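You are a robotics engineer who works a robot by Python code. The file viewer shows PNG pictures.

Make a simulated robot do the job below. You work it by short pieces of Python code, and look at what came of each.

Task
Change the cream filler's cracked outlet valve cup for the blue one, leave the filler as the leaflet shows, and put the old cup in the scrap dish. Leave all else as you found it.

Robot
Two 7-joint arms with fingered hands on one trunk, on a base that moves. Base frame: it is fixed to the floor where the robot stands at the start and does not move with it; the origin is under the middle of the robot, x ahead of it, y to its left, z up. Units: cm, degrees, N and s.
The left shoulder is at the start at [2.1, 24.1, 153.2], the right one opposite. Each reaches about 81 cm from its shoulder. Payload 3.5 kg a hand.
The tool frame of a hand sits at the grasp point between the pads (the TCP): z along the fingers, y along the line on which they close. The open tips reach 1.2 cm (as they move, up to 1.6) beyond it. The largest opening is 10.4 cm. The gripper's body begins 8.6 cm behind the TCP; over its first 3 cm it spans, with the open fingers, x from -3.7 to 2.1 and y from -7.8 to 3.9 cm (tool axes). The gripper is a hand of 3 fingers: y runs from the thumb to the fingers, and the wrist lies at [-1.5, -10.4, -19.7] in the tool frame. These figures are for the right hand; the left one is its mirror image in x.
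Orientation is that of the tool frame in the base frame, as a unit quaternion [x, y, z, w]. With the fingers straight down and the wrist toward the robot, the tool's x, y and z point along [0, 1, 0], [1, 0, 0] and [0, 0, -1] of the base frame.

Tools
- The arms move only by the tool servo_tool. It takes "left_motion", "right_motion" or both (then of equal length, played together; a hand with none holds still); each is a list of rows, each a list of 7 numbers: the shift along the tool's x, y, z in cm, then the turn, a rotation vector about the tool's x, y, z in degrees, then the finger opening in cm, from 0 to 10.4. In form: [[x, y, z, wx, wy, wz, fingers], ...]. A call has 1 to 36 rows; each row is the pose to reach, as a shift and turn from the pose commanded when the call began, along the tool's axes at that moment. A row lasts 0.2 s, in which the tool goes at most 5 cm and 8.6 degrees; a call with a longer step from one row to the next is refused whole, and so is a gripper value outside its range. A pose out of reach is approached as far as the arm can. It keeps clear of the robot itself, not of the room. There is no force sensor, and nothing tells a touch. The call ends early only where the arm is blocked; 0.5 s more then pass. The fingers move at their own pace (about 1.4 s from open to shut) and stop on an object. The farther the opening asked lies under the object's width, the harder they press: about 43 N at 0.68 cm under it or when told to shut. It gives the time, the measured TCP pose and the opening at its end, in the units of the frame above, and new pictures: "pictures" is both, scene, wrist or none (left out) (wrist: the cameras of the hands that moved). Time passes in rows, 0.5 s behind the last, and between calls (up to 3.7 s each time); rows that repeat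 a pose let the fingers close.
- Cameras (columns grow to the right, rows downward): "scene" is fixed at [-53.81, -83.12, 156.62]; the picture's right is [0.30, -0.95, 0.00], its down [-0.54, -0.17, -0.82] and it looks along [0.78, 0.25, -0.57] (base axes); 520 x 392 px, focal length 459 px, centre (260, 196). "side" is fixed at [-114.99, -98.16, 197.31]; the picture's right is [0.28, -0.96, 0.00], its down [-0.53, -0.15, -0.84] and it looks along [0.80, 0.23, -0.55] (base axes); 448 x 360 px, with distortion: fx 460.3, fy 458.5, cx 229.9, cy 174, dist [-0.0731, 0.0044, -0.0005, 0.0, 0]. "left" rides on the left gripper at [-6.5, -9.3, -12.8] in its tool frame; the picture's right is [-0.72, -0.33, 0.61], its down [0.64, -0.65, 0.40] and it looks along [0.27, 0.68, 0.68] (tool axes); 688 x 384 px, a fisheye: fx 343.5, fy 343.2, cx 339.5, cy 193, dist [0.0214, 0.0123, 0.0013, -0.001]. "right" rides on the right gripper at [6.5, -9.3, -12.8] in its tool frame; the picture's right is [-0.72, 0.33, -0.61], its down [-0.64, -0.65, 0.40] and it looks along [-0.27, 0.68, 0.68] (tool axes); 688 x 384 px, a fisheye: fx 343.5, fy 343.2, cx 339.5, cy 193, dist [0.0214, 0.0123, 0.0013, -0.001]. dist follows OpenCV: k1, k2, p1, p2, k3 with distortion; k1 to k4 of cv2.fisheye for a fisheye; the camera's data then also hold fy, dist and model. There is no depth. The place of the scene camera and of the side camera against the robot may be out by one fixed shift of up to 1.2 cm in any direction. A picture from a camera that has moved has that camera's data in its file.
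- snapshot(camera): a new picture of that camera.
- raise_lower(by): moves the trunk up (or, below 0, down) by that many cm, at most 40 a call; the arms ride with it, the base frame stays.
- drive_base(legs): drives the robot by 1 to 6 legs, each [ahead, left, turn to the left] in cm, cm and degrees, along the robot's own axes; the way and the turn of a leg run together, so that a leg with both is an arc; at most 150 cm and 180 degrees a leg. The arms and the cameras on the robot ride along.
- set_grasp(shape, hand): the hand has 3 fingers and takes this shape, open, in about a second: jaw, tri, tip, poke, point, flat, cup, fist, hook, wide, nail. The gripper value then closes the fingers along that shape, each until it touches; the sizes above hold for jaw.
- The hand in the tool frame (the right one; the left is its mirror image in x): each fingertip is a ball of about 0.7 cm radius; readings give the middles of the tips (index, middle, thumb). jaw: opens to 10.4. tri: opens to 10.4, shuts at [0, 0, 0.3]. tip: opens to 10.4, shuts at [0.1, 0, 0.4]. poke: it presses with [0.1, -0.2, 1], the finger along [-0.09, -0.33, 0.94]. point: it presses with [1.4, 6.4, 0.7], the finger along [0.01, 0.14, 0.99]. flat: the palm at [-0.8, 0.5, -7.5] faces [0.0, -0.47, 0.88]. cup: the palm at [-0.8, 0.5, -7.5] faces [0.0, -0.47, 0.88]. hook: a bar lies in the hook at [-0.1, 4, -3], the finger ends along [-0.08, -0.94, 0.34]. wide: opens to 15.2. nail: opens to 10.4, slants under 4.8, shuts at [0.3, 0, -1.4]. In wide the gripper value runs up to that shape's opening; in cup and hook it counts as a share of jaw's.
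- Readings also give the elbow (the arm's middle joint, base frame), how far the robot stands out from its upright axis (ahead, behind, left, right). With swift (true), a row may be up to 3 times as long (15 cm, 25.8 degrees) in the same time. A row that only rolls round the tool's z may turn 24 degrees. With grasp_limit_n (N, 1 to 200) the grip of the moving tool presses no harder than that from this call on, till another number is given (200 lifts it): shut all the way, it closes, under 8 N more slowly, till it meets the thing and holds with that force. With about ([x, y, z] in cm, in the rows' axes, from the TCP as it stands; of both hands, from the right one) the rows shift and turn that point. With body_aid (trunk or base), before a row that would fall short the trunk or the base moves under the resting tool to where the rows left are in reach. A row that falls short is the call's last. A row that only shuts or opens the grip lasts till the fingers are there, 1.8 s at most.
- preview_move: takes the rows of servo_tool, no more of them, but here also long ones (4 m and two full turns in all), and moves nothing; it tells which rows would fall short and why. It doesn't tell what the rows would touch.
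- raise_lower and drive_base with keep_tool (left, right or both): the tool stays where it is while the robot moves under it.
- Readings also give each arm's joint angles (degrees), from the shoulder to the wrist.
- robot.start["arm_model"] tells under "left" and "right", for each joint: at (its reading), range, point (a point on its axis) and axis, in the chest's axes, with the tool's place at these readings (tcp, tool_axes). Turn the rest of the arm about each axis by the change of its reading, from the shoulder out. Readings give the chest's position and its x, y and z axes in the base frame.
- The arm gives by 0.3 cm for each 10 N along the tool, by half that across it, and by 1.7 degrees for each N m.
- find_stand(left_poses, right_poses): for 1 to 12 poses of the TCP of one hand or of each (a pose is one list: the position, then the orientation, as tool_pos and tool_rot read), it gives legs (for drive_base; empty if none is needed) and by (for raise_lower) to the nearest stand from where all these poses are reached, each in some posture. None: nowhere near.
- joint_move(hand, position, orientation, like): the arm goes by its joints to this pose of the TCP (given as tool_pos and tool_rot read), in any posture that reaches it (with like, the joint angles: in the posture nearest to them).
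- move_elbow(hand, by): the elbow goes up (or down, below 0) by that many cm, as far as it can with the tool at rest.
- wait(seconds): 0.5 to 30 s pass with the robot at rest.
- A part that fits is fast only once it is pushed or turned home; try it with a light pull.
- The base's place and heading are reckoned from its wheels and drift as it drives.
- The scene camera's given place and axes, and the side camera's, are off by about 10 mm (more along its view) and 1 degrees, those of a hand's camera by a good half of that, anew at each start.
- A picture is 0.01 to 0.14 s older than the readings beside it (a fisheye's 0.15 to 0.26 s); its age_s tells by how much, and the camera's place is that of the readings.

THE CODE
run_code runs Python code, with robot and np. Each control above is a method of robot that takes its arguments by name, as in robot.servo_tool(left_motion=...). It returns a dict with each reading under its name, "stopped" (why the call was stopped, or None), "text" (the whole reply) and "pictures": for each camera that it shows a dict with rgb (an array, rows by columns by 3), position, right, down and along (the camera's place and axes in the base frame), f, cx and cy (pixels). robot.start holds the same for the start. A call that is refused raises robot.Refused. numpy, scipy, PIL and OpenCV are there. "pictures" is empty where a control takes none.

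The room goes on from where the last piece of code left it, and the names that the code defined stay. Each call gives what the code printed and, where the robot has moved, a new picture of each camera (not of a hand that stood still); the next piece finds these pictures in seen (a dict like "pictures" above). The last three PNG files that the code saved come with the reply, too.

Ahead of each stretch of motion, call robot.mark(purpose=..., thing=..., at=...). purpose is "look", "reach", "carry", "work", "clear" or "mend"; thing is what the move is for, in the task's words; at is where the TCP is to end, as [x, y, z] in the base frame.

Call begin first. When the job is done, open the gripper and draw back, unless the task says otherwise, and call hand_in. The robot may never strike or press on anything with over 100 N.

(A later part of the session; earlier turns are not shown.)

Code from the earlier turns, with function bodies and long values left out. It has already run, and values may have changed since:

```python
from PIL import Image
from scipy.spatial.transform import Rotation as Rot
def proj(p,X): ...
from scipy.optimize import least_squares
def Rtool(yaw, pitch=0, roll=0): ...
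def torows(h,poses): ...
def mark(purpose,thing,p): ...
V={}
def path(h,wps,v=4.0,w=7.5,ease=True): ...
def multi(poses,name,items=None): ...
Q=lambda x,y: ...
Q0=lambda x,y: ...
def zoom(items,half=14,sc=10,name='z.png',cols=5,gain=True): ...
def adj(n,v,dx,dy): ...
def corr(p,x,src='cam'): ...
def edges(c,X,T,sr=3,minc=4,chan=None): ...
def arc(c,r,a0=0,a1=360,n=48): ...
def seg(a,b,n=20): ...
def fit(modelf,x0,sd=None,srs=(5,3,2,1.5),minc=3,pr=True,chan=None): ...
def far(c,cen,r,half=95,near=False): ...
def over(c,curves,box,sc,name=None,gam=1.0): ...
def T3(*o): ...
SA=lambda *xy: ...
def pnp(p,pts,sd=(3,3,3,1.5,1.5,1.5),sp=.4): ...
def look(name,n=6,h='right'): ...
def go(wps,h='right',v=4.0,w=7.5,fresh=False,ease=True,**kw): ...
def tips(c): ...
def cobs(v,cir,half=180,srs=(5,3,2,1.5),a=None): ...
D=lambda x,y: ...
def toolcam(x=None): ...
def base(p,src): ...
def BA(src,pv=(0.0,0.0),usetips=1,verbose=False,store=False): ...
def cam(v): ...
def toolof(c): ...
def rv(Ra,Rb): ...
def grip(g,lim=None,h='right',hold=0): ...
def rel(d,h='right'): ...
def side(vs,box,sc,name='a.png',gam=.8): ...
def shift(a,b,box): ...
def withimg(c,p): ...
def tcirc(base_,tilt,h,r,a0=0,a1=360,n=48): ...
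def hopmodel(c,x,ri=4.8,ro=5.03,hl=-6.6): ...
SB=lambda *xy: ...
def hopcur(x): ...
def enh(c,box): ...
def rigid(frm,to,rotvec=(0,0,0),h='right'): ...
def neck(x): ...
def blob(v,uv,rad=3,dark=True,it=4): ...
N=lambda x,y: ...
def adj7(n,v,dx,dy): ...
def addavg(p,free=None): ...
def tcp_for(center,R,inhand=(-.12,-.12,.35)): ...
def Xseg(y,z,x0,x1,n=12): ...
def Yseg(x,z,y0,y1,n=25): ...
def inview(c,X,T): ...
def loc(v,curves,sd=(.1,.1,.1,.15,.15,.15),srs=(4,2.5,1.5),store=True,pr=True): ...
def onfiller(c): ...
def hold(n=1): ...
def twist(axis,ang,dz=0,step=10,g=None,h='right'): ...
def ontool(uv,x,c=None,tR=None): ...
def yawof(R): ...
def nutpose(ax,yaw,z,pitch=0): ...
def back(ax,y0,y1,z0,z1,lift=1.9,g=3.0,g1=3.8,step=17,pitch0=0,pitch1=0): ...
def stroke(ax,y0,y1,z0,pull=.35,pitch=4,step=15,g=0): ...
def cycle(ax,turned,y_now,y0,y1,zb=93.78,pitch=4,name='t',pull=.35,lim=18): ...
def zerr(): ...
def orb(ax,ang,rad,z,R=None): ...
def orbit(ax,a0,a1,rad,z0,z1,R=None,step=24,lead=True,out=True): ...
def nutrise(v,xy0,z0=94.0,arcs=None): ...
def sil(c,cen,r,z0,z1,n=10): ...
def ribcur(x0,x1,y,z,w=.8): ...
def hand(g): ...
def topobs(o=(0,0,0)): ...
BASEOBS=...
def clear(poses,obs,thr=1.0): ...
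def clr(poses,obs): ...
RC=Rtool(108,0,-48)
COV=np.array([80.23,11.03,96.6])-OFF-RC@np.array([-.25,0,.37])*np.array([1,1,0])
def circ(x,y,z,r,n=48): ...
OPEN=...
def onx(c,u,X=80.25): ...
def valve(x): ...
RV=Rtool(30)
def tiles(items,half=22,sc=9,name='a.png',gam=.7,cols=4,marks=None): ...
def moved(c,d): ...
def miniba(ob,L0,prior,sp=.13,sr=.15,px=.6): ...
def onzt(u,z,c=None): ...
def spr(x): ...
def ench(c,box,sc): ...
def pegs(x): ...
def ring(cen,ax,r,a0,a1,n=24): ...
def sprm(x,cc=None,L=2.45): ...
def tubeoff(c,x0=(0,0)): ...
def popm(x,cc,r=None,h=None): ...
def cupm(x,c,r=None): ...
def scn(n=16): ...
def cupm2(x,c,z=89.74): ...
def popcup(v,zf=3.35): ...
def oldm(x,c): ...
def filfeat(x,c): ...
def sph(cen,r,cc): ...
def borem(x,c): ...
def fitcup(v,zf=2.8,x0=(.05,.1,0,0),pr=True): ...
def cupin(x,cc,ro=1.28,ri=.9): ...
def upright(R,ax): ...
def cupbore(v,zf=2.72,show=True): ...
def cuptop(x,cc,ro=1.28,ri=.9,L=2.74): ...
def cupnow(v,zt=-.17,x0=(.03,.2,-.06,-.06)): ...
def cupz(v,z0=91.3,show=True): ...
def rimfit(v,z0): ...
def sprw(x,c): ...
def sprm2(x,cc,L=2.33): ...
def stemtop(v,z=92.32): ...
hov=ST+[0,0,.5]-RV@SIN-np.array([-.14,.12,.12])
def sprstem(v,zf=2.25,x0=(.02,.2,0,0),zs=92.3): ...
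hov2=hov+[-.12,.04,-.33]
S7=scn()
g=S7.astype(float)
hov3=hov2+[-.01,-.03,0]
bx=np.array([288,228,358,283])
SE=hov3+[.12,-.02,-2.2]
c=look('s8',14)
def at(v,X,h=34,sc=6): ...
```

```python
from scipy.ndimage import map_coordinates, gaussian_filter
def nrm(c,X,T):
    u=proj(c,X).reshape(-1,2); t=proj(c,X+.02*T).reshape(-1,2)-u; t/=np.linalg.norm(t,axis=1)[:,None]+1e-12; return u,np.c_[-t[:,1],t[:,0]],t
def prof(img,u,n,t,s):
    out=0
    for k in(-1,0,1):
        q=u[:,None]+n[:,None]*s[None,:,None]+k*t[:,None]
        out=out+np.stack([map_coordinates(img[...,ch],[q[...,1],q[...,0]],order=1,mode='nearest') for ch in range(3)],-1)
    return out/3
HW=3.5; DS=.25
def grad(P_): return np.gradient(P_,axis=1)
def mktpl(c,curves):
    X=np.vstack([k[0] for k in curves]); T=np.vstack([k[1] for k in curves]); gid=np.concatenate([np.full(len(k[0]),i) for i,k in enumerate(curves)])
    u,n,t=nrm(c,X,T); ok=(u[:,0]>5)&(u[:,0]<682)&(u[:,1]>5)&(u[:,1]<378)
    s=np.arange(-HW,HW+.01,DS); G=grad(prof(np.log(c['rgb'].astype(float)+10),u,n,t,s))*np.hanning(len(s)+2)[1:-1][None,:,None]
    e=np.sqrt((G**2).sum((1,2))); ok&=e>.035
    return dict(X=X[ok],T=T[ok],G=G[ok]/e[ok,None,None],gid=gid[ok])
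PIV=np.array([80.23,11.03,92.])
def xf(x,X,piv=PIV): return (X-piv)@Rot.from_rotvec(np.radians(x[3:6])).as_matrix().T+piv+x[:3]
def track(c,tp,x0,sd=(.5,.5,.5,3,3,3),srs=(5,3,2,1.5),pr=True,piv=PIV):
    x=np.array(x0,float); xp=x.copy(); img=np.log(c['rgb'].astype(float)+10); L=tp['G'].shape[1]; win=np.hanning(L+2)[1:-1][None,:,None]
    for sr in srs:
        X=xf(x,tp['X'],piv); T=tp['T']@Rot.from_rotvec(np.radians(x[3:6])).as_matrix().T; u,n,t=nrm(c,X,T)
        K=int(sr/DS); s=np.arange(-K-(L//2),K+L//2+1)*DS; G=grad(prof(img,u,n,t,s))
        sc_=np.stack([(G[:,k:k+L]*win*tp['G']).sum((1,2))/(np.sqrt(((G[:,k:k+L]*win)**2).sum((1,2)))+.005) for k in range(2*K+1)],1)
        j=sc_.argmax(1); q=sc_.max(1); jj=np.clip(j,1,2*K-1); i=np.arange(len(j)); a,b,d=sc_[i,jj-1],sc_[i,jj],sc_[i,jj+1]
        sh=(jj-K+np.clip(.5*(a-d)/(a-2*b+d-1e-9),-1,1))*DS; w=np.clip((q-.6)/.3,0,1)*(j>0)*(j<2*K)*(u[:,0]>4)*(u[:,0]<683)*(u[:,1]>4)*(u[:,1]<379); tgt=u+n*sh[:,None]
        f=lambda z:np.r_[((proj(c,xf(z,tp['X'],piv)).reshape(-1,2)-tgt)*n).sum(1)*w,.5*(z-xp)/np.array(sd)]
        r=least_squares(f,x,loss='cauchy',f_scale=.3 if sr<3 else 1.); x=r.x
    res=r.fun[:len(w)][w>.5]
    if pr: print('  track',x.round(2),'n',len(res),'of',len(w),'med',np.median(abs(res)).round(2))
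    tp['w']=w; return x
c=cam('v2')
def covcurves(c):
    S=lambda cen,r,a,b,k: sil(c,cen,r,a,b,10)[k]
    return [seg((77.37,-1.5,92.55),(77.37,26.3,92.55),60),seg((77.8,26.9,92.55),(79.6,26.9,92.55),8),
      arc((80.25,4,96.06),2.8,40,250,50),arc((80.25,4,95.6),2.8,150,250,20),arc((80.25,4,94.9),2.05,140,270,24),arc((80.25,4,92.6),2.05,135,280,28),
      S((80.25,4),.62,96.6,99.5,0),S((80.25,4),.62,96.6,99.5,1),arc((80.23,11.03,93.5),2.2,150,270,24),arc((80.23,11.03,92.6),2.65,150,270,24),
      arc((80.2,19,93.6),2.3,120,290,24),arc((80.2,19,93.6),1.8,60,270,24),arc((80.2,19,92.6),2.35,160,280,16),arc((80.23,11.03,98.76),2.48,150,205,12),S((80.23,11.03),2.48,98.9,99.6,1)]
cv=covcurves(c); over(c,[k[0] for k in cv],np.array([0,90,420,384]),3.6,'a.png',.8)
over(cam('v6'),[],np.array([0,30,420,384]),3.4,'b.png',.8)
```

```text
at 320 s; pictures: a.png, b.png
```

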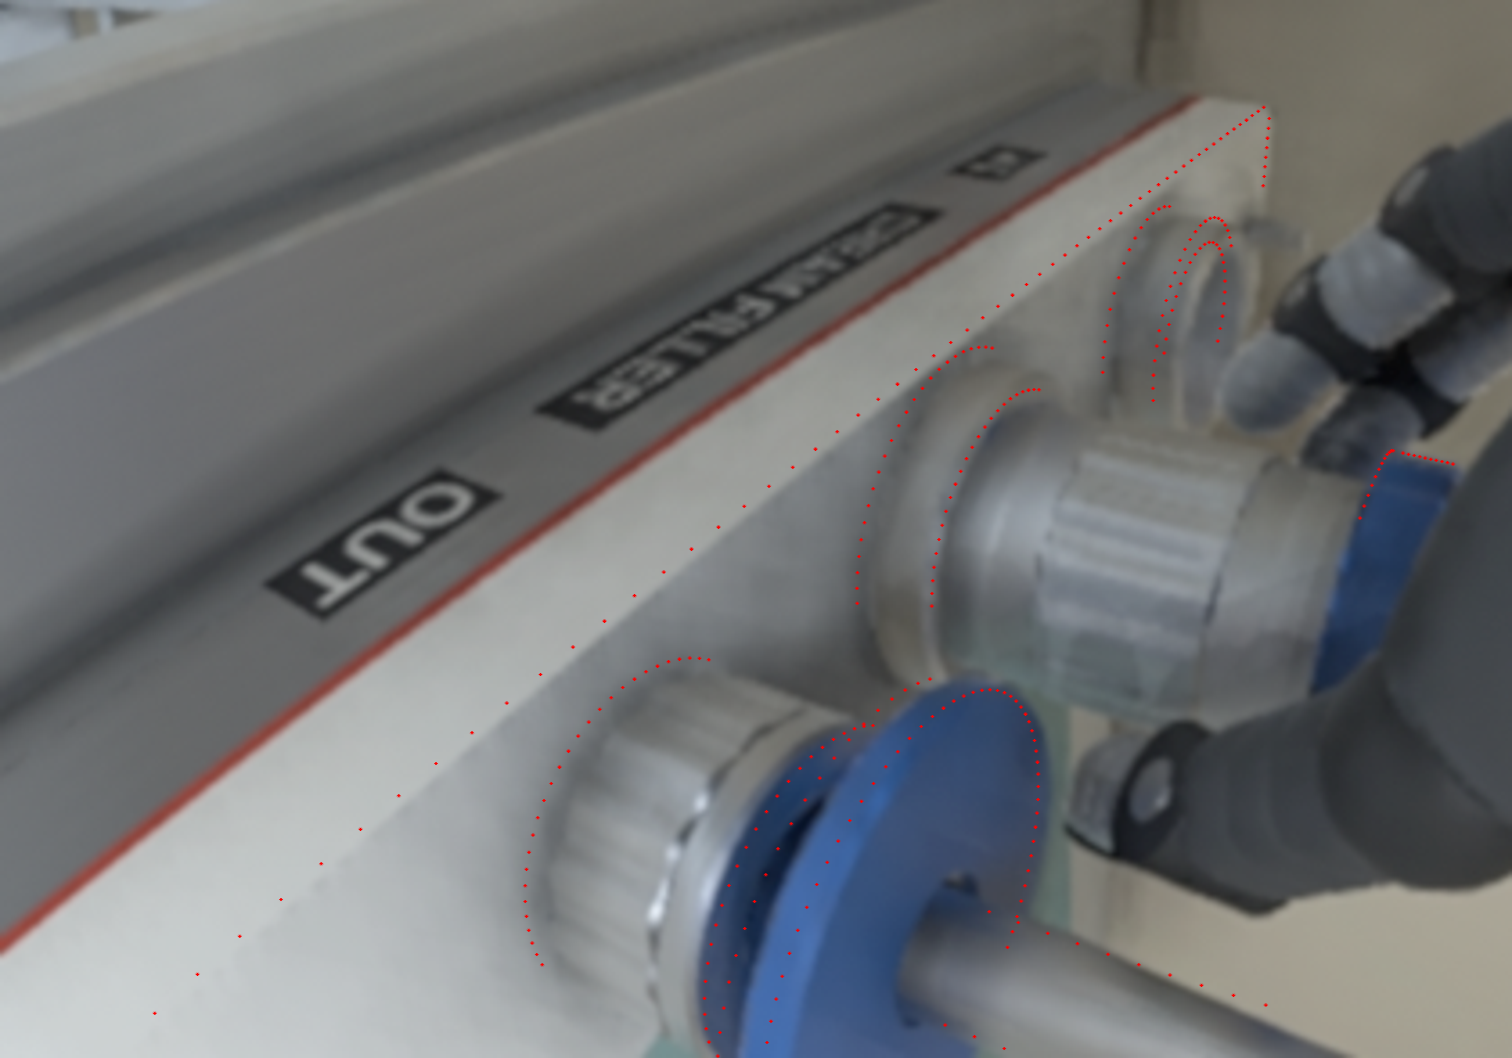

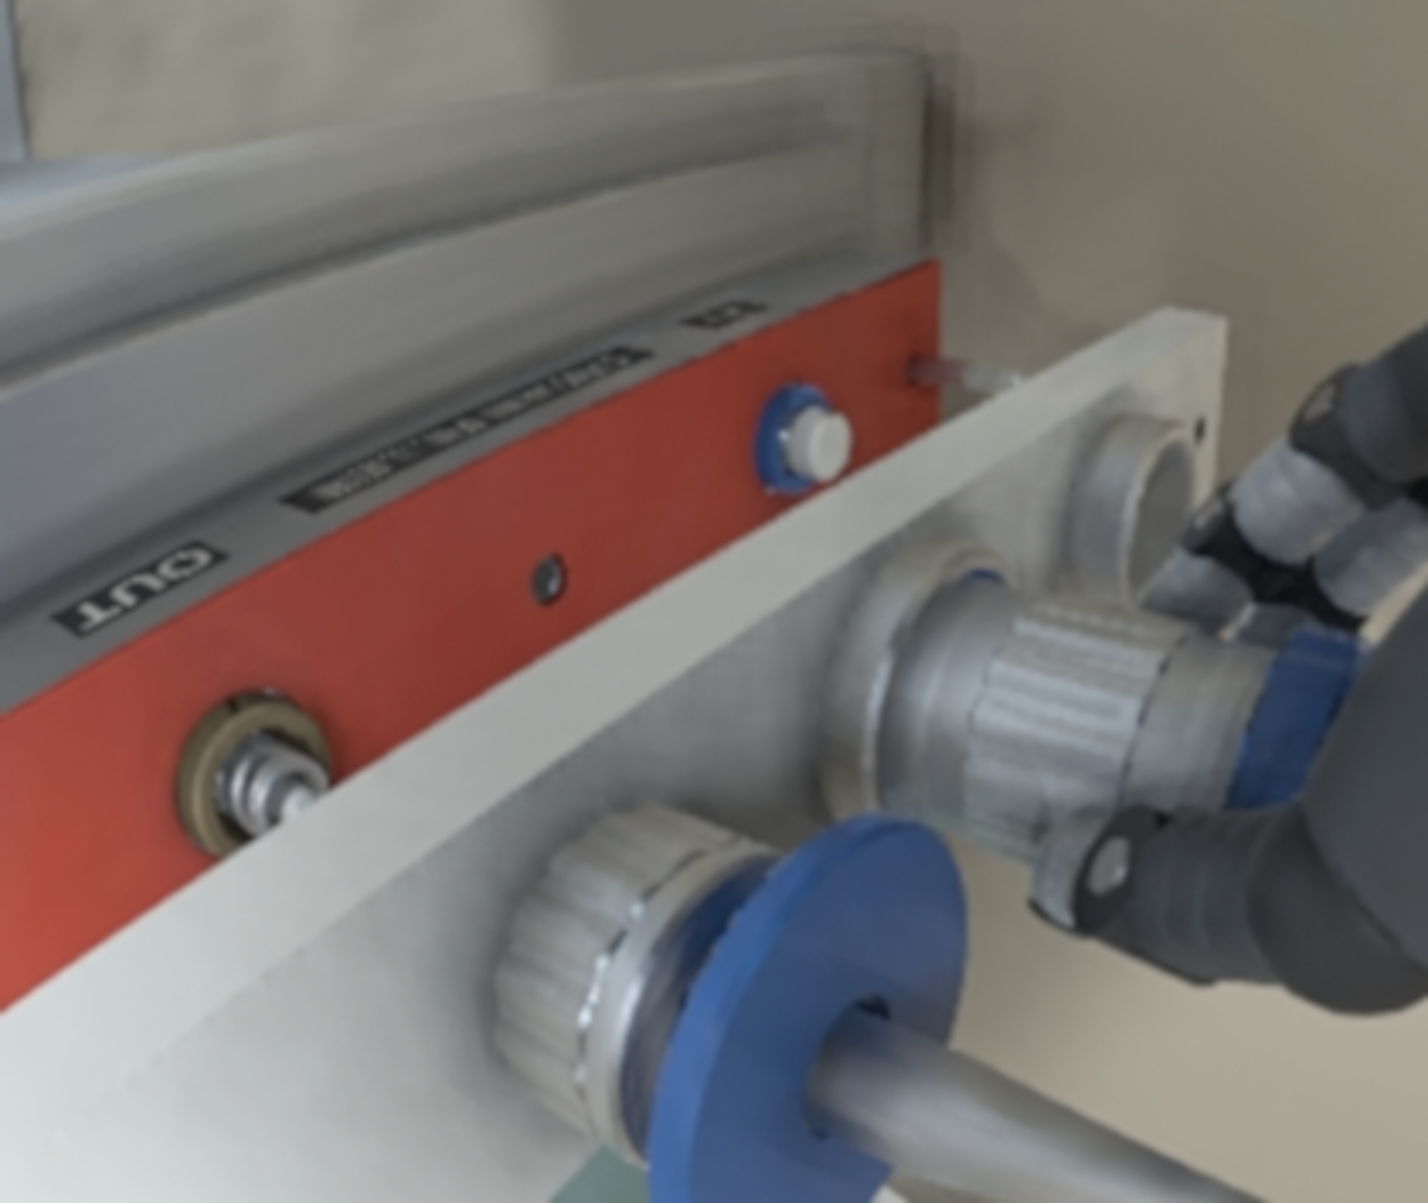

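```python
def covm(c,x,g):
    # g: shape params
    Xf,zb,Ye,rf,zf,zl,rc,zc,rs,zs,Ys=g
    cv=[seg((Xf,-1.5,zb),(Xf,26.3,zb),50),seg((Xf,0,92.55),(Xf,24,92.55),30),seg((77.8,Ye,92.55),(79.6,Ye,92.55),8),seg((Xf,Ye,zb+.3),(Xf,Ye,92.3),8),
        arc((80.25,4,zf),rf,35,125,24),arc((80.25,4,zl),rf,140,235,24),arc((80.23,11.03,zc),rc,165,215,10),sil(moved(c,np.r_[-x[:3],0,0,0]),(80.23,11.03),rc,98.9,99.5,6)[1],arc((80.2,Ys,zs),rs,150,260,16)]
    Rr=Rot.from_rotvec(np.radians(x[3:6])).as_matrix(); return [(c,xf(x,X),T@Rr.T) for X,T in cv]
G0=np.array([77.37,90.95,26.9,2.8,96.06,95.65,2.48,98.76,1.8,93.6,19.2])
vs=['v1','v2']
def mm(z): return sum([covm(moved(cam_[v],np.r_[z[11+6*i:17+6*i]]),np.zeros(6),z[:11]) for i,v in enumerate(vs)],[])
cam_={v:cam(v) for v in('v1','v2','v3','v4','v5','v6','v7','v8','v9','v10')}
z=fit(mm,np.r_[G0,0,0,0,0,0,0,.1,0,-.1,0,0,0],np.r_[[.1,.15,.15,.05,.1,.2,.05,.1,.2,.3,.3],[.12]*3,[.15]*3,[.12]*3,[.15]*3],srs=(5,4,3,2,1.5),minc=2)
GC=z[:11]; CR={v:moved(cam_[v],z[11+6*i:17+6*i]) for i,v in enumerate(vs)}
Image.fromarray(np.vstack([over(CR[v],[m[1] for m in covm(CR[v],np.zeros(6),GC)],np.array([0,100,420,384]),2.6,None,.8) for v in vs])).save('a.png')
```

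```text
fit [ 7.7412e+01  9.0711e+01  2.6846e+01  2.7520e+00  9.6101e+01  9.5649e+01
  2.4520e+00  9.8600e+01  2.2010e+00  9.4101e+01  1.8771e+01  1.1000e-02
 -6.6000e-02 -2.7400e-01 -1.1400e-01 -1.1000e-01  2.3900e-01  4.5000e-02
 -1.0700e-01 -1.0300e-01  3.4000e-02  5.9000e-02  2.8400e-01] n 338 of 352 med px 0.1
at 320 s; pictures: a.png
```

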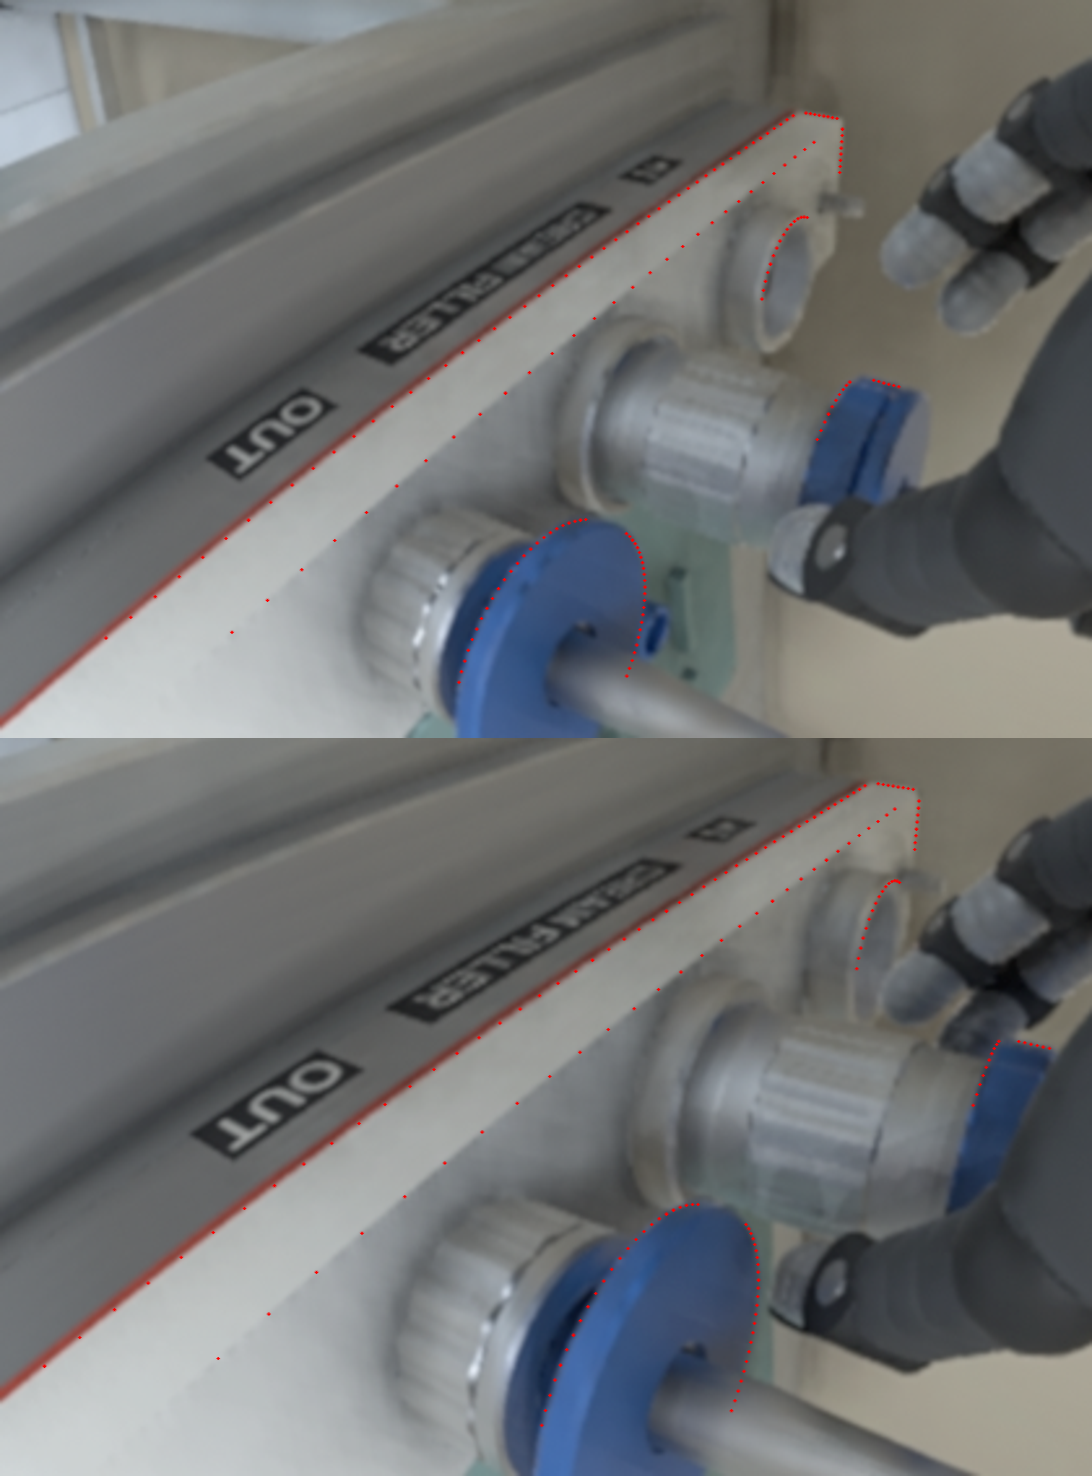

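```python
c2=CR['v2']
def zc(u): return (u[0]/3.6-.5,90+u[1]/3.6-.5)
labs=[]
for L in([(262,585),(443,468),(503,496),(325,620)],[(532,410),(893,202),(945,212),(597,432)],[(950,172),(1010,145),(1047,155),(995,181)]):
    Pp=np.array([onx(c2,zc(u),77.41) for u in L]); y0,y1=Pp[[0,3],1].mean(),Pp[[1,2],1].mean(); z0,z1=Pp[[0,1],2].mean(),Pp[[2,3],2].mean(); labs.append((y0,y1,z0,z1))
print(np.round(labs,2))
def labcurves():
    out=[]
    for y0,y1,z0,z1 in labs:
        n=int((y1-y0)*4); out+=[seg((77.41,y0+.2,z0),(77.41,y1-.2,z0),n),seg((77.41,y0+.2,z1),(77.41,y1-.2,z1),n),seg((77.41,y0,z0+.25),(77.41,y0,z1-.25),6),seg((77.41,y1,z0+.25),(77.41,y1,z1-.25),6)]
    return out
TL=mktpl(c2,labcurves())
cvs=[(m[1],m[2]) for m in covm(c2,np.zeros(6),GC)]
TC=mktpl(c2,cvs[1:]+[arc((80.25,4,94.75),2.0,150,255,20),arc((80.23,11.03,93.6),2.2,170,265,20),arc((80.23,11.03,96.85),2.15,170,235,14),*sil(c2,(80.25,4),.68,96.8,99,10)])
print(len(TL['X']),len(TC['X']))
def covpose(c,x0,srs=(3,2,1.5),pr=True): return fit(lambda x:covm(c,x,GC),x0,[.5,.5,.5,3,3,3],srs=srs,minc=2,pr=pr)
def holes(x,xb=np.zeros(6)):
    H=np.array([[80.27,-3.27,90.85],[80.28,25.28,90.85]]); return (xf(x,H)-xf(xb,H)).round(2)
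for v,dz in(('v1',0),('v3',0),('v4',.4),('v5',2.05),('v6',5.8)):
    c=cam_[v]; print(v); xb=track(c,TL,[0,0,.1,0,0,0],sd=(.15,.15,.15,.15,.15,.3),srs=(4,3,2,1.5))
    xc=track(c,TC,xb+[0,0,dz,0,0,0],srs=(7,5,3,2,1.5)); xg=covpose(c,xc); print('   tpl',holes(xc,xb).tolist(),' geo',holes(xg,xb).tolist())
```

```text
[[ 2.5   5.28 88.42 89.65]
 [ 6.95 16.07 88.34 89.54]
 [18.14 20.34 88.4  89.46]]
146 165
v1
  track [ 0.08  0.05  0.23 -0.01  0.39 -0.36] n 146 of 146 med 0.1
  track [-0.    0.    0.32 -0.03 -0.15 -0.27] n 135 of 165 med 0.23
  fit [ 0.029  0.036  0.273  0.115  0.144 -0.238] n 168 of 176 med px 0.1
   tpl [[-0.05, -0.05, 0.1], [-0.09, -0.05, 0.09]]  geo [[-0.01, -0.02, 0.02], [-0.08, -0.01, 0.08]]
v3
  track [-0.12  0.06  0.16 -0.    0.01 -0.19] n 146 of 146 med 0.06
  track [-0.14  0.05  0.18 -0.08 -0.18 -0.25] n 152 of 165 med 0.14
  fit [-0.142  0.027  0.188 -0.102 -0.297 -0.262] n 168 of 176 med px 0.11
   tpl [[-0.03, -0.02, 0.04], [0.0, -0.02, 0.0]]  geo [[-0.03, -0.04, 0.06], [0.0, -0.04, 0.01]]
v4
  track [-0.02  0.01  0.24  0.01  0.03 -0.29] n 146 of 146 med 0.07
  track [-0.01  0.04  0.49  0.64  1.3  -0.29] n 150 of 165 med 0.19
  fit [-0.006  0.047  0.488  0.633  1.26  -0.224] n 167 of 176 med px 0.1
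   tpl [[-0.02, 0.04, 0.09], [-0.02, 0.04, 0.41]]  geo [[0.0, 0.05, 0.09], [-0.03, 0.04, 0.4]]
v5
  track [-0.11  0.12  0.07 -0.04  0.62 -0.2 ] n 146 of 146 med 0.11
  track [-0.14  0.08  2.08  2.18  1.44 -0.29] n 150 of 165 med 0.2
  fit [-0.126  0.11   2.075  2.183  1.218 -0.224] n 170 of 176 med px 0.1
   tpl [[-0.08, 0.02, 1.45], [-0.02, 0.0, 2.56]]  geo [[-0.04, 0.05, 1.45], [-0.01, 0.03, 2.55]]
v6
  track [-0.02  0.1   0.01 -0.04  1.24 -0.19] n 145 of 146 med 0.18
  track [ 0.21  0.48  5.87  3.07 -0.62 -1.2 ] n 143 of 165 med 0.21
  fit [ 0.224  0.498  5.87   3.03  -0.883 -1.219] n 167 of 176 med px 0.12
   tpl [[0.02, 0.46, 5.09], [0.51, 0.42, 6.64]]  geo [[0.03, 0.48, 5.09], [0.53, 0.44, 6.63]]
at 320 s; pictures: none, as the robot has not moved
```

```python
def bodym(c,x,b,open_=2):
    Xl=b[0]; cv=[]
    for k in range(3):
        y0,y1=b[1+2*k:3+2*k]; z0,z1=b[7:9]; n=int((labs[k][1]-labs[k][0])*3)
        cv+=[seg((Xl,y0+.2,z0),(Xl,y1-.2,z0),n),seg((Xl,y0+.2,z1),(Xl,y1-.2,z1),n),seg((Xl,y0,z0+.25),(Xl,y0,z1-.25),5),seg((Xl,y1,z0+.25),(Xl,y1,z1-.25),5)]
    cv+=[seg((b[9],0,b[10]),(b[9],26,b[10]),40)]
    if open_>0: cv+=[seg((77.8,b[11],b[12]),(78.6 if open_==1 else 79.6,b[11],b[12]),6)]
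    if open_>1: cv+=[arc((80.23,b[13],b[12]),b[14],0,360,20),arc((80.3,b[15],b[16]),.78,-40,140,14)]
    Rr=Rot.from_rotvec(np.radians(x[3:6])).as_matrix(); return [(c,xf(x,X),T@Rr.T) for X,T in cv]
B0=np.array([77.41,2.5,5.28,6.95,16.07,18.14,20.34,88.38,89.58,77.41,90.55,26.85,90.78,11.03,.45,19.15,92.0])
vs=['v1','v2','v5','v6']; op={'v1':0,'v2':0,'v5':1,'v6':2}; Z6=np.zeros(6)
def mm(z):
    L=[]
    for i,v in enumerate(vs):
        c=moved(cam_[v],z[28+6*i:34+6*i]); L+=bodym(c,Z6,z[11:28],op[v])
        if i<2: L+=covm(c,Z6,z[:11])
    return L
d0=np.array([[.01,-.07,-.27,-.11,-.11,.24],[.05,-.11,-.1,.03,.06,.28],[.1,-.12,-.1,0,0,.2],[.03,-.1,0,0,0,.2]])
z=fit(mm,np.r_[GC,B0,d0.ravel()],np.r_[[.05,.1,.1,.05,.1,.2,.05,.1,.2,.3,.3],[.15]+[.3]*8+[.1,.2,.15,.1,.05,.1,.2,.15],np.tile([.12]*3+[.12]*3,4)],srs=(3,2,2,1.5),minc=2,pr=False)
GC2,BB=z[:11],z[11:28]; print(GC2.round(2),BB.round(2),z[28:].reshape(-1,6).round(2),sep='\n')
GC=GC2; CR={v:moved(cam_[v],z[28+6*i:34+6*i]) for i,v in enumerate(vs)}
def bodypose(c,op,x0=(0,.1,.1,0,0,-.2),pr=True): return fit(lambda x:bodym(c,x,BB,op),x0,[.15,.15,.15,.15,.15,.25],srs=(3,2,1.5),minc=2,pr=pr)
for v,dz,o_ in(('v3',0,0),('v4',.3,0),('v5',2.0,1),('v6',5.8,2)):
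    c=cam_[v]; xb=bodypose(c,o_); xc=track(c,TC,xb+[0,0,dz,dz*.5,0,0],srs=(7,5,3,2,1.5),pr=False); xg=covpose(c,xc,pr=False); print(v,holes(xg,xb).tolist())
for v in('v9','v10'):
    c=cam_[v]; xc=track(c,TC,[30.6,-.2,-2.83,0,0,0],srs=(9,6,4,2,1.5)); xg=covpose(c,xc)
XRIB=xg
Image.fromarray(np.vstack([over(CR['v6'],[m[1] for m in bodym(CR['v6'],Z6,BB)],np.array([0,80,420,320]),2.8,None,.8),over(c,[m[1] for m in covm(c,xg,GC)],np.array([0,120,420,384]),2.8,None,.8)])).save('a.png')
```

```text
[77.41 90.71 26.77  2.76 96.11 95.66  2.46 98.62  2.19 94.1  18.76]
[77.4   2.46  5.09  6.92 16.02 17.97 20.24 88.33 89.64 77.08 91.12 26.74
 90.75 10.96  0.49 18.67 92.27]
[[-0.04 -0.05 -0.21 -0.21 -0.07  0.12]
 [-0.01 -0.1  -0.06 -0.09  0.04  0.13]
 [ 0.36 -0.19  0.04  0.11  0.97  0.03]
 [-0.24 -0.16 -0.18  0.06 -0.98  0.02]]
  fit [-0.093  0.121  0.124  0.151  0.109  0.069] n 149 of 152 med px 0.21
v3 [[-0.08, -0.06, 0.08], [0.04, -0.06, 0.01]]
  fit [-0.108  0.08   0.281  0.108 -2.334 -0.056] n 141 of 152 med px 0.29
v4 [[0.03, 0.02, 0.03], [0.07, 0.02, 0.34]]
  fit [-0.17   0.172  0.103 -0.094 -0.985 -0.013] n 147 of 158 med px 0.18
v5 [[-0.02, 0.03, 1.36], [0.06, 0.01, 2.55]]
  fit [-0.003  0.145 -0.014 -0.059  1.029 -0.021] n 175 of 192 med px 0.16
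v6 [[0.01, 0.47, 5.07], [0.55, 0.42, 6.67]]
  track [ 3.079e+01 -8.000e-02 -2.900e+00  1.000e-02  1.700e-01  3.400e-01] n 145 of 165 med 0.19
  fit [ 3.0817e+01 -5.9000e-02 -2.9160e+00  7.6000e-02 -1.3000e-02  4.2800e-01] n 170 of 176 med px 0.11
  track [ 3.09e+01 -1.40e-01 -2.80e+00  3.00e-02  2.00e-02  1.80e-01] n 129 of 165 med 0.33
  fit [30.949 -0.106 -2.844  0.273  0.048  0.392] n 167 of 176 med px 0.18
at 320 s; pictures: a.png
```

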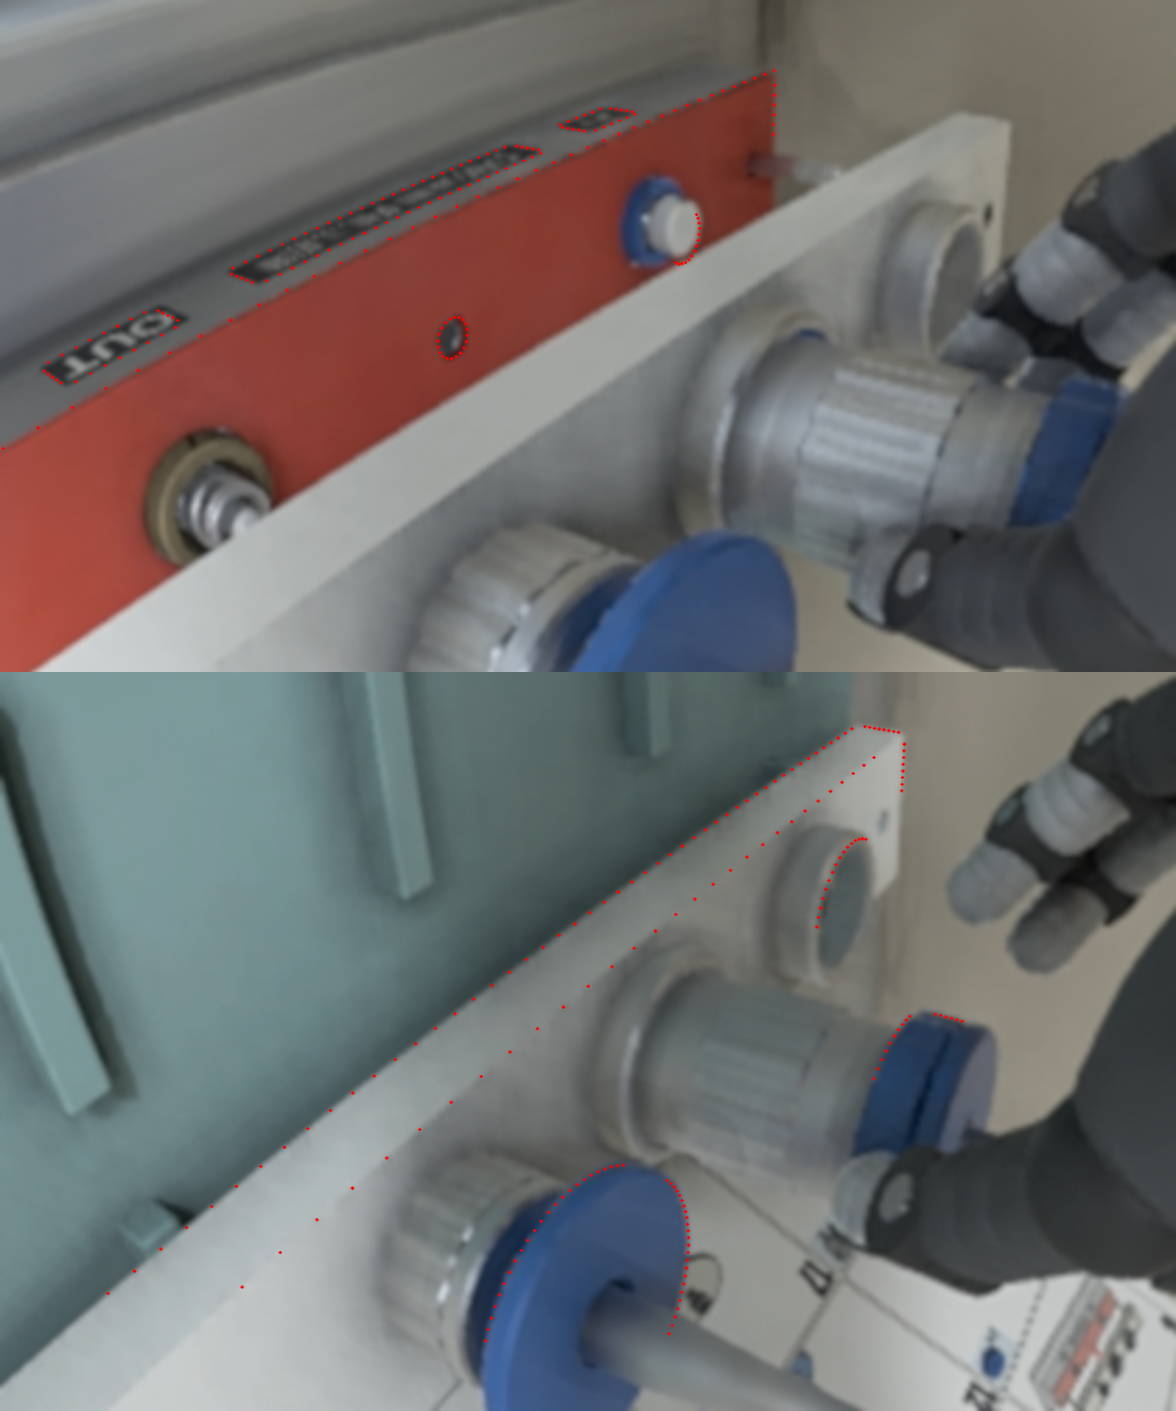

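```python
COVOBS=topobs((30.87,-.08,-2.87)); COVOBS=[('c_'+o[0],)+tuple(o[1:]) for o in COVOBS]
CG2=np.array([111.1,10.79,94.05]); mark('reach','cover (by its barrel)',CG2)
w=[((84,5,96.5),Rtool(45,0,-6),4),((94,7.5,97.5),Rtool(85,0,-30),5.4),((104,8.8,98.2),RC,5.4),(CG2-3.6*RC[:,2],RC,5.4,2.5)]
clear(path('right',w),COVOBS+[o for o in OPEN if o[0] not in('bcup','outlet')]+BASEOBS,1.5); 
t=robot.preview_move(right_motion=torows('right',path('right',w)+[(CG2,RC,5.4)]))['text']; print(t[:150])
if t.startswith('every'):
    go(w); c=look('u1',10); xc=track(c,TC,XRIB,srs=(6,4,2,1.5)); xg=covpose(c,xc); print(toolof(c)[0].round(2),V['u1']['tips'])
    over(c,[m[1] for m in covm(c,xg,GC)],np.array([0,100,480,384]),2.8,'a.png',.8)
```

```text
clearance {'c_cap': (0.52, 16, [-1.1, 3.4, 0.4]), 'c_barrel': (1.31, 16, [-1.1, 3.4, 0.4])} rows 17
every row is in reach
right fingertips at the last pose, as now bent (base frame): [[75.2, -81.3, 93.1], [76.1, -82.0, 94.4], [73.3, -85.0, 93.8]]
right t 323.9 pos [108.45  10.08  96.54] err [-0.11  0.11  0.08] rot err [-0.   0.2 -0.3] open 5.27 q [77.9, 16.1, -119.9, 50.4, 24.0, 8.9, 10.3] elbow [ 82.5  -20.96 126.27]
  track [ 3.081e+01 -6.000e-02 -3.040e+00  4.000e-02 -2.000e-02  3.200e-01] n 122 of 165 med 0.28
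  fit [ 3.084e+01 -2.400e-02 -3.064e+00  2.140e-01  2.100e-02  4.470e-01] n 167 of 176 med px 0.11
[108.49  10.02  96.58] [[ 0.9   3.38  0.41]
 [-0.81  3.35  0.37]
 [ 0.   -3.47  0.31]]
at 324 s; pictures: scene, right, side, a.png
```

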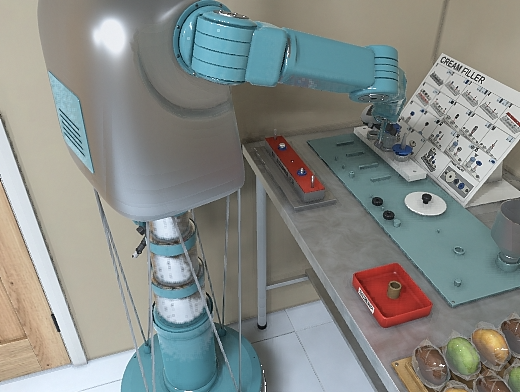

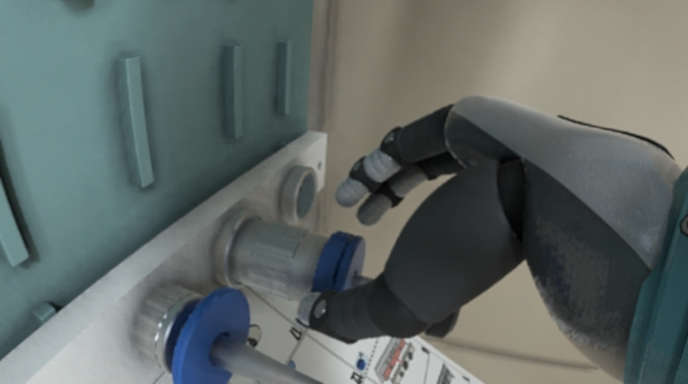

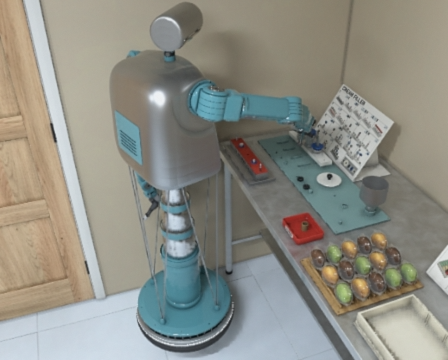

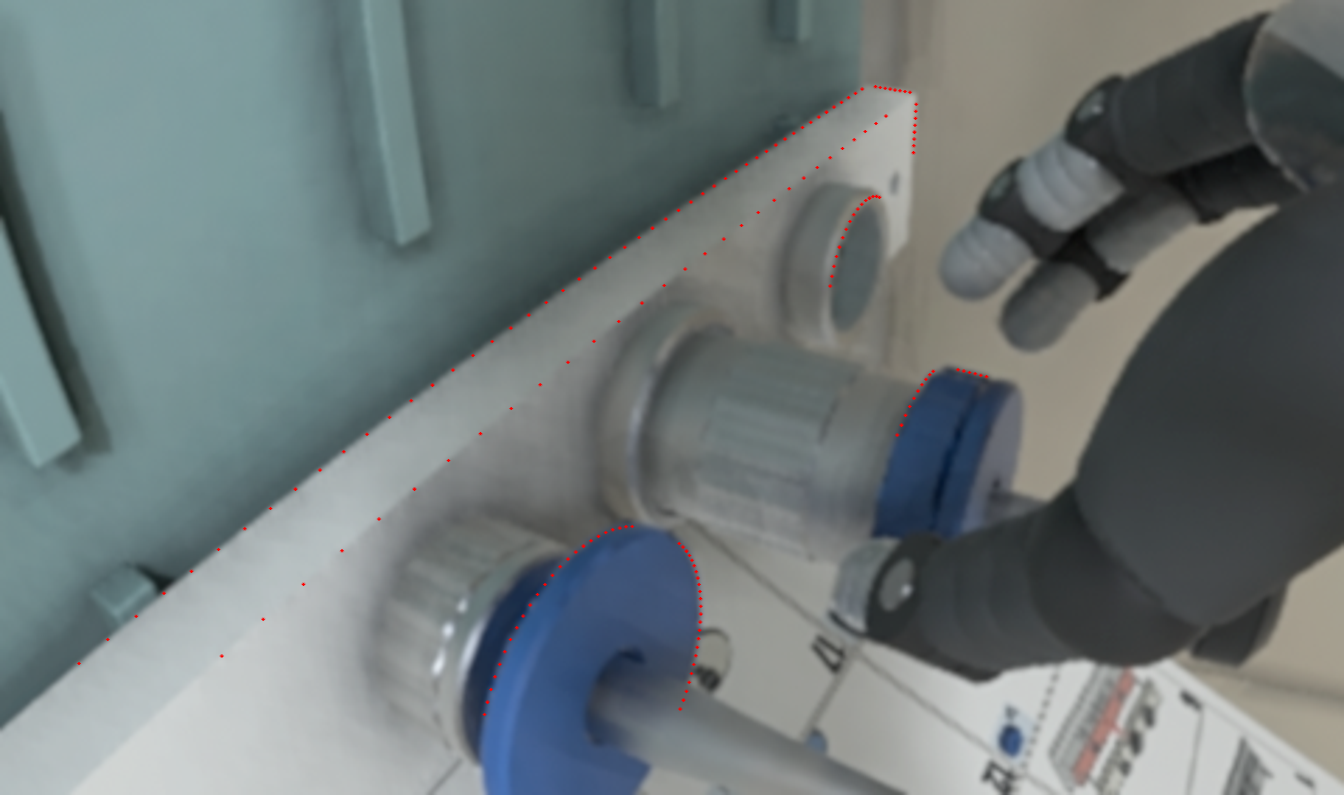

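```python
CG2=np.array([110.98,10.83,93.9])
go([(CG2,RC,5.2)],v=1.8); grip(2.0,26,hold=2); c=look('u2',8); print(V['u2']['tips']); xg=covpose(c,track(c,TC,xg,pr=False))
def inhand(v,xg):
    p,R=toolof(cam(v)); Rr=Rot.from_rotvec(np.radians(xg[3:])).as_matrix(); b=xf(xg,np.array([[80.23,11.03,96.8]]))[0]
    print(v,'barrel in tool',(R.T@(b-p)).round(2),'tilt',xg[3:].round(2)); return R.T@(xf(xg,PIV[None])[0]-p),R.T@Rr
inhand('u2',xg)
mark('carry','cover',COV)
go([(CG2+[0,0,2.5],RC,2.0)],v=.9); c=look('u3',10); print(V['u3']['tips']); xg=covpose(c,track(c,TC,xg+[0,0,2.3,1.5,0,0],srs=(7,5,3,2),pr=False)); IH=inhand('u3',xg)
over(c,[m[1] for m in covm(c,xg,GC)],np.array([0,100,480,384]),2.8,'a.png',.8)
```

```text
right t 326.1 pos [110.66  10.85  93.89] err [-0.32  0.02 -0.01] rot err [-0.1  0.4 -0.3] open 5.19 q [65.6, 1.8, -97.9, 14.3, -15.8, 27.0, 30.1] elbow [ 78.33 -13.75 121.15]
right t 327.7 pos [110.66  10.82  93.87] err [-0.32 -0.01 -0.03] rot err [-0.2  0.3 -0.3] open 3.0 q [65.6, 1.8, -98.0, 14.3, -15.8, 27.0, 30.2] elbow [ 78.33 -13.75 121.15]
[[ 0.92  2.18  0.43]
 [-0.91  2.21  0.4 ]
 [ 0.05 -2.52  0.33]]
  fit [ 3.088e+01  4.000e-03 -3.005e+00  3.000e-02  2.700e-02  3.790e-01] n 169 of 176 med px 0.13
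u2 barrel in tool [-0.16  0.03  0.4 ] tilt [0.03 0.03 0.38]
right t 329.3 pos [110.82  10.82  96.43] err [-0.16 -0.01  0.03] rot err [ 0.1  0.3 -0.3] open 2.86 q [70.4, 11.0, -101.9, 34.0, -21.9, 18.1, 41.7] elbow [ 81.01 -18.18 123.4 ]
[[ 0.92  2.18  0.43]
 [-0.91  2.21  0.4 ]
 [ 0.1  -2.46  0.28]]
  fit [31.101  0.267 -0.608  4.044 -1.707 -1.317] n 166 of 176 med px 0.1
u3 barrel in tool [ 0.01 -0.    0.47] tilt [ 4.04 -1.71 -1.32]
at 329 s; pictures: scene, right, side, a.png
```

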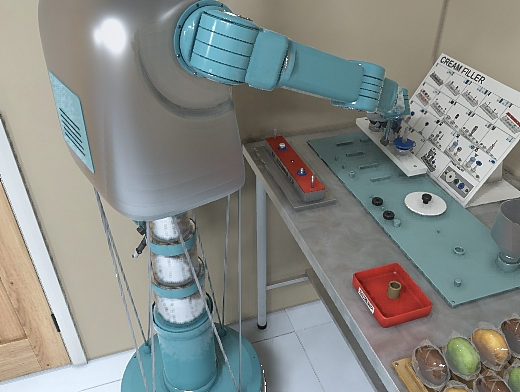

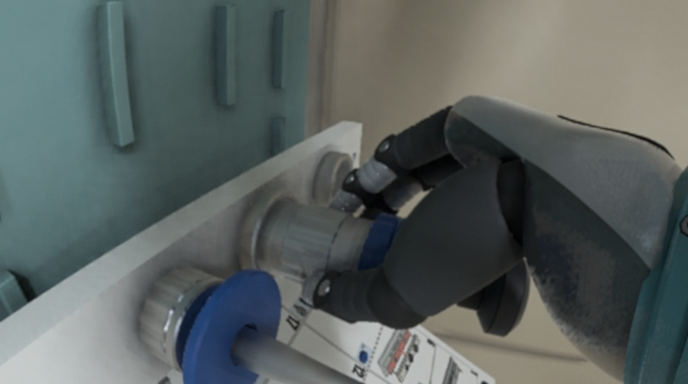

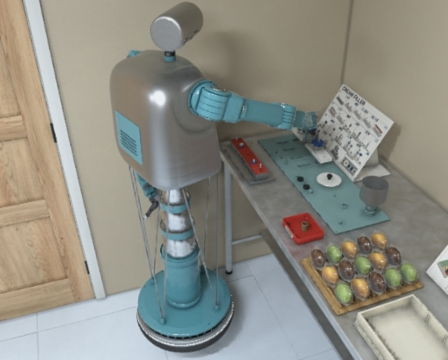

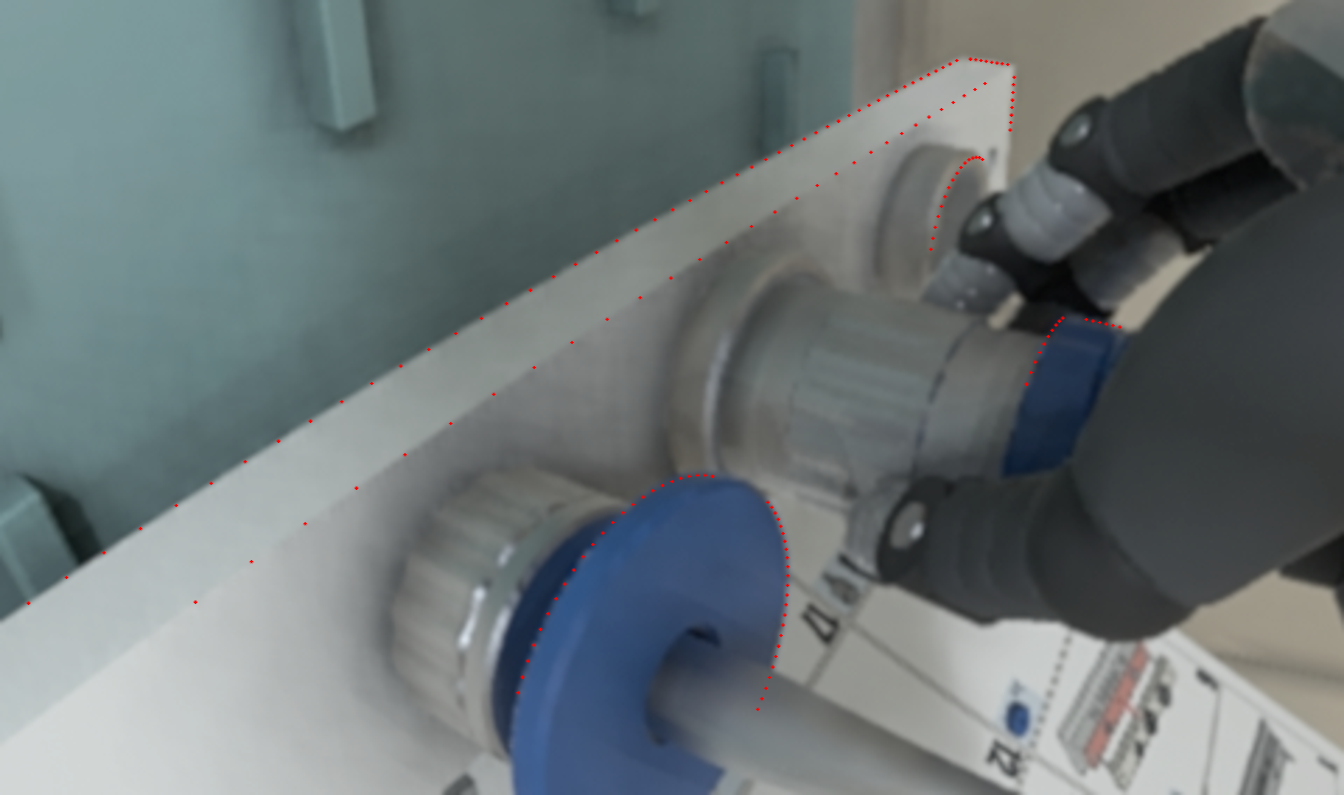

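```python
def toolfor(xt,IH,off=(-.12,.08,.05)):
    R=Rot.from_rotvec(np.radians(xt[3:])).as_matrix()@IH[1].T; return PIV+np.array(xt[:3])-R@IH[0]-np.array(off),R
p1,R1=toolfor(np.array([0,0,4.7,1.2,0,0]),IH); print(p1, Rot.from_matrix(R1@RC.T).as_rotvec(degrees=True))
w=[((106,10.9,99),R1,2.0),((92,10.9,102.2),R1,2.0),(p1+[2,0,.9],R1,2.0),(p1,R1,2.0,1.2)]
t=robot.preview_move(right_motion=torows('right',path('right',w,v=3)))['text']; print(t[:80])
def rel_cover(v,x0,show=True):
    c=cam(v); xb=bodypose(c,2,pr=False); xl=track(c,TL,xb,sd=(.15,.15,.15,.15,.15,.3),srs=(2,1.5),pr=False)
    xc=track(c,TC,x0,srs=(8,5,3,2,1.5),pr=False); xg=covpose(c,xc)
    print(' body',xb.round(2),xl.round(2)); print(' holes geo',holes(xg,xb).tolist(),' tpl',holes(xc,xl).tolist()); ih=inhand(v,xg)
    if show: over(c,[m[1] for m in covm(c,xg,GC)+bodym(c,xb,BB)],np.array([0,80,440,384]),3,'a.png',.8)
    return xg,xb,(holes(xg,xb)+holes(xc,xl))/2,ih
if t.startswith('every'):
    go(w,v=3); c=look('u4',12); print(V['u4']['tips']); xg,xb,H,IH=rel_cover('u4',np.array([0,0,4.7,1.2,0,0]))
    S6=scn(); Image.fromarray(S6).crop((262,110,342,205)).resize((880,1045),Image.BICUBIC).save('b.png')
```

```text
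[ 80.041991    10.75727857 101.78884398] [-2.79809183  2.02620895  1.02545646]
every row is in reach
right fingertips at the last pose, as now bent (base frame
right t 332.5 pos [ 79.92  10.84 102.  ] err [-0.12  0.08  0.21] rot err [ 0.1  0.2 -0.1] open 2.85 q [90.0, 19.5, -127.6, 122.9, -0.8, -53.5, 42.9] elbow [ 83.76 -22.54 132.36]
[[ 0.9   2.01  0.37]
 [-0.91  2.21  0.4 ]
 [ 0.05 -2.47  0.34]]
  fit [ 0.254  0.008  4.874 -0.881 -2.013  2.684] n 171 of 176 med px 0.1
 body [-0.09  0.19  0.05 -0.05  1.61  0.06] [-0.11  0.16  0.05 -0.05  1.58 -0.12]
 holes geo [[1.07, -0.18, 5.05], [-0.23, -0.22, 4.61]]  tpl [[1.08, -0.22, 5.09], [-0.27, -0.25, 4.62]]
u4 barrel in tool [-0.12  0.1   0.55] tilt [-0.88 -2.01  2.68]
at 333 s; pictures: scene, right, side, a.png, b.png
```

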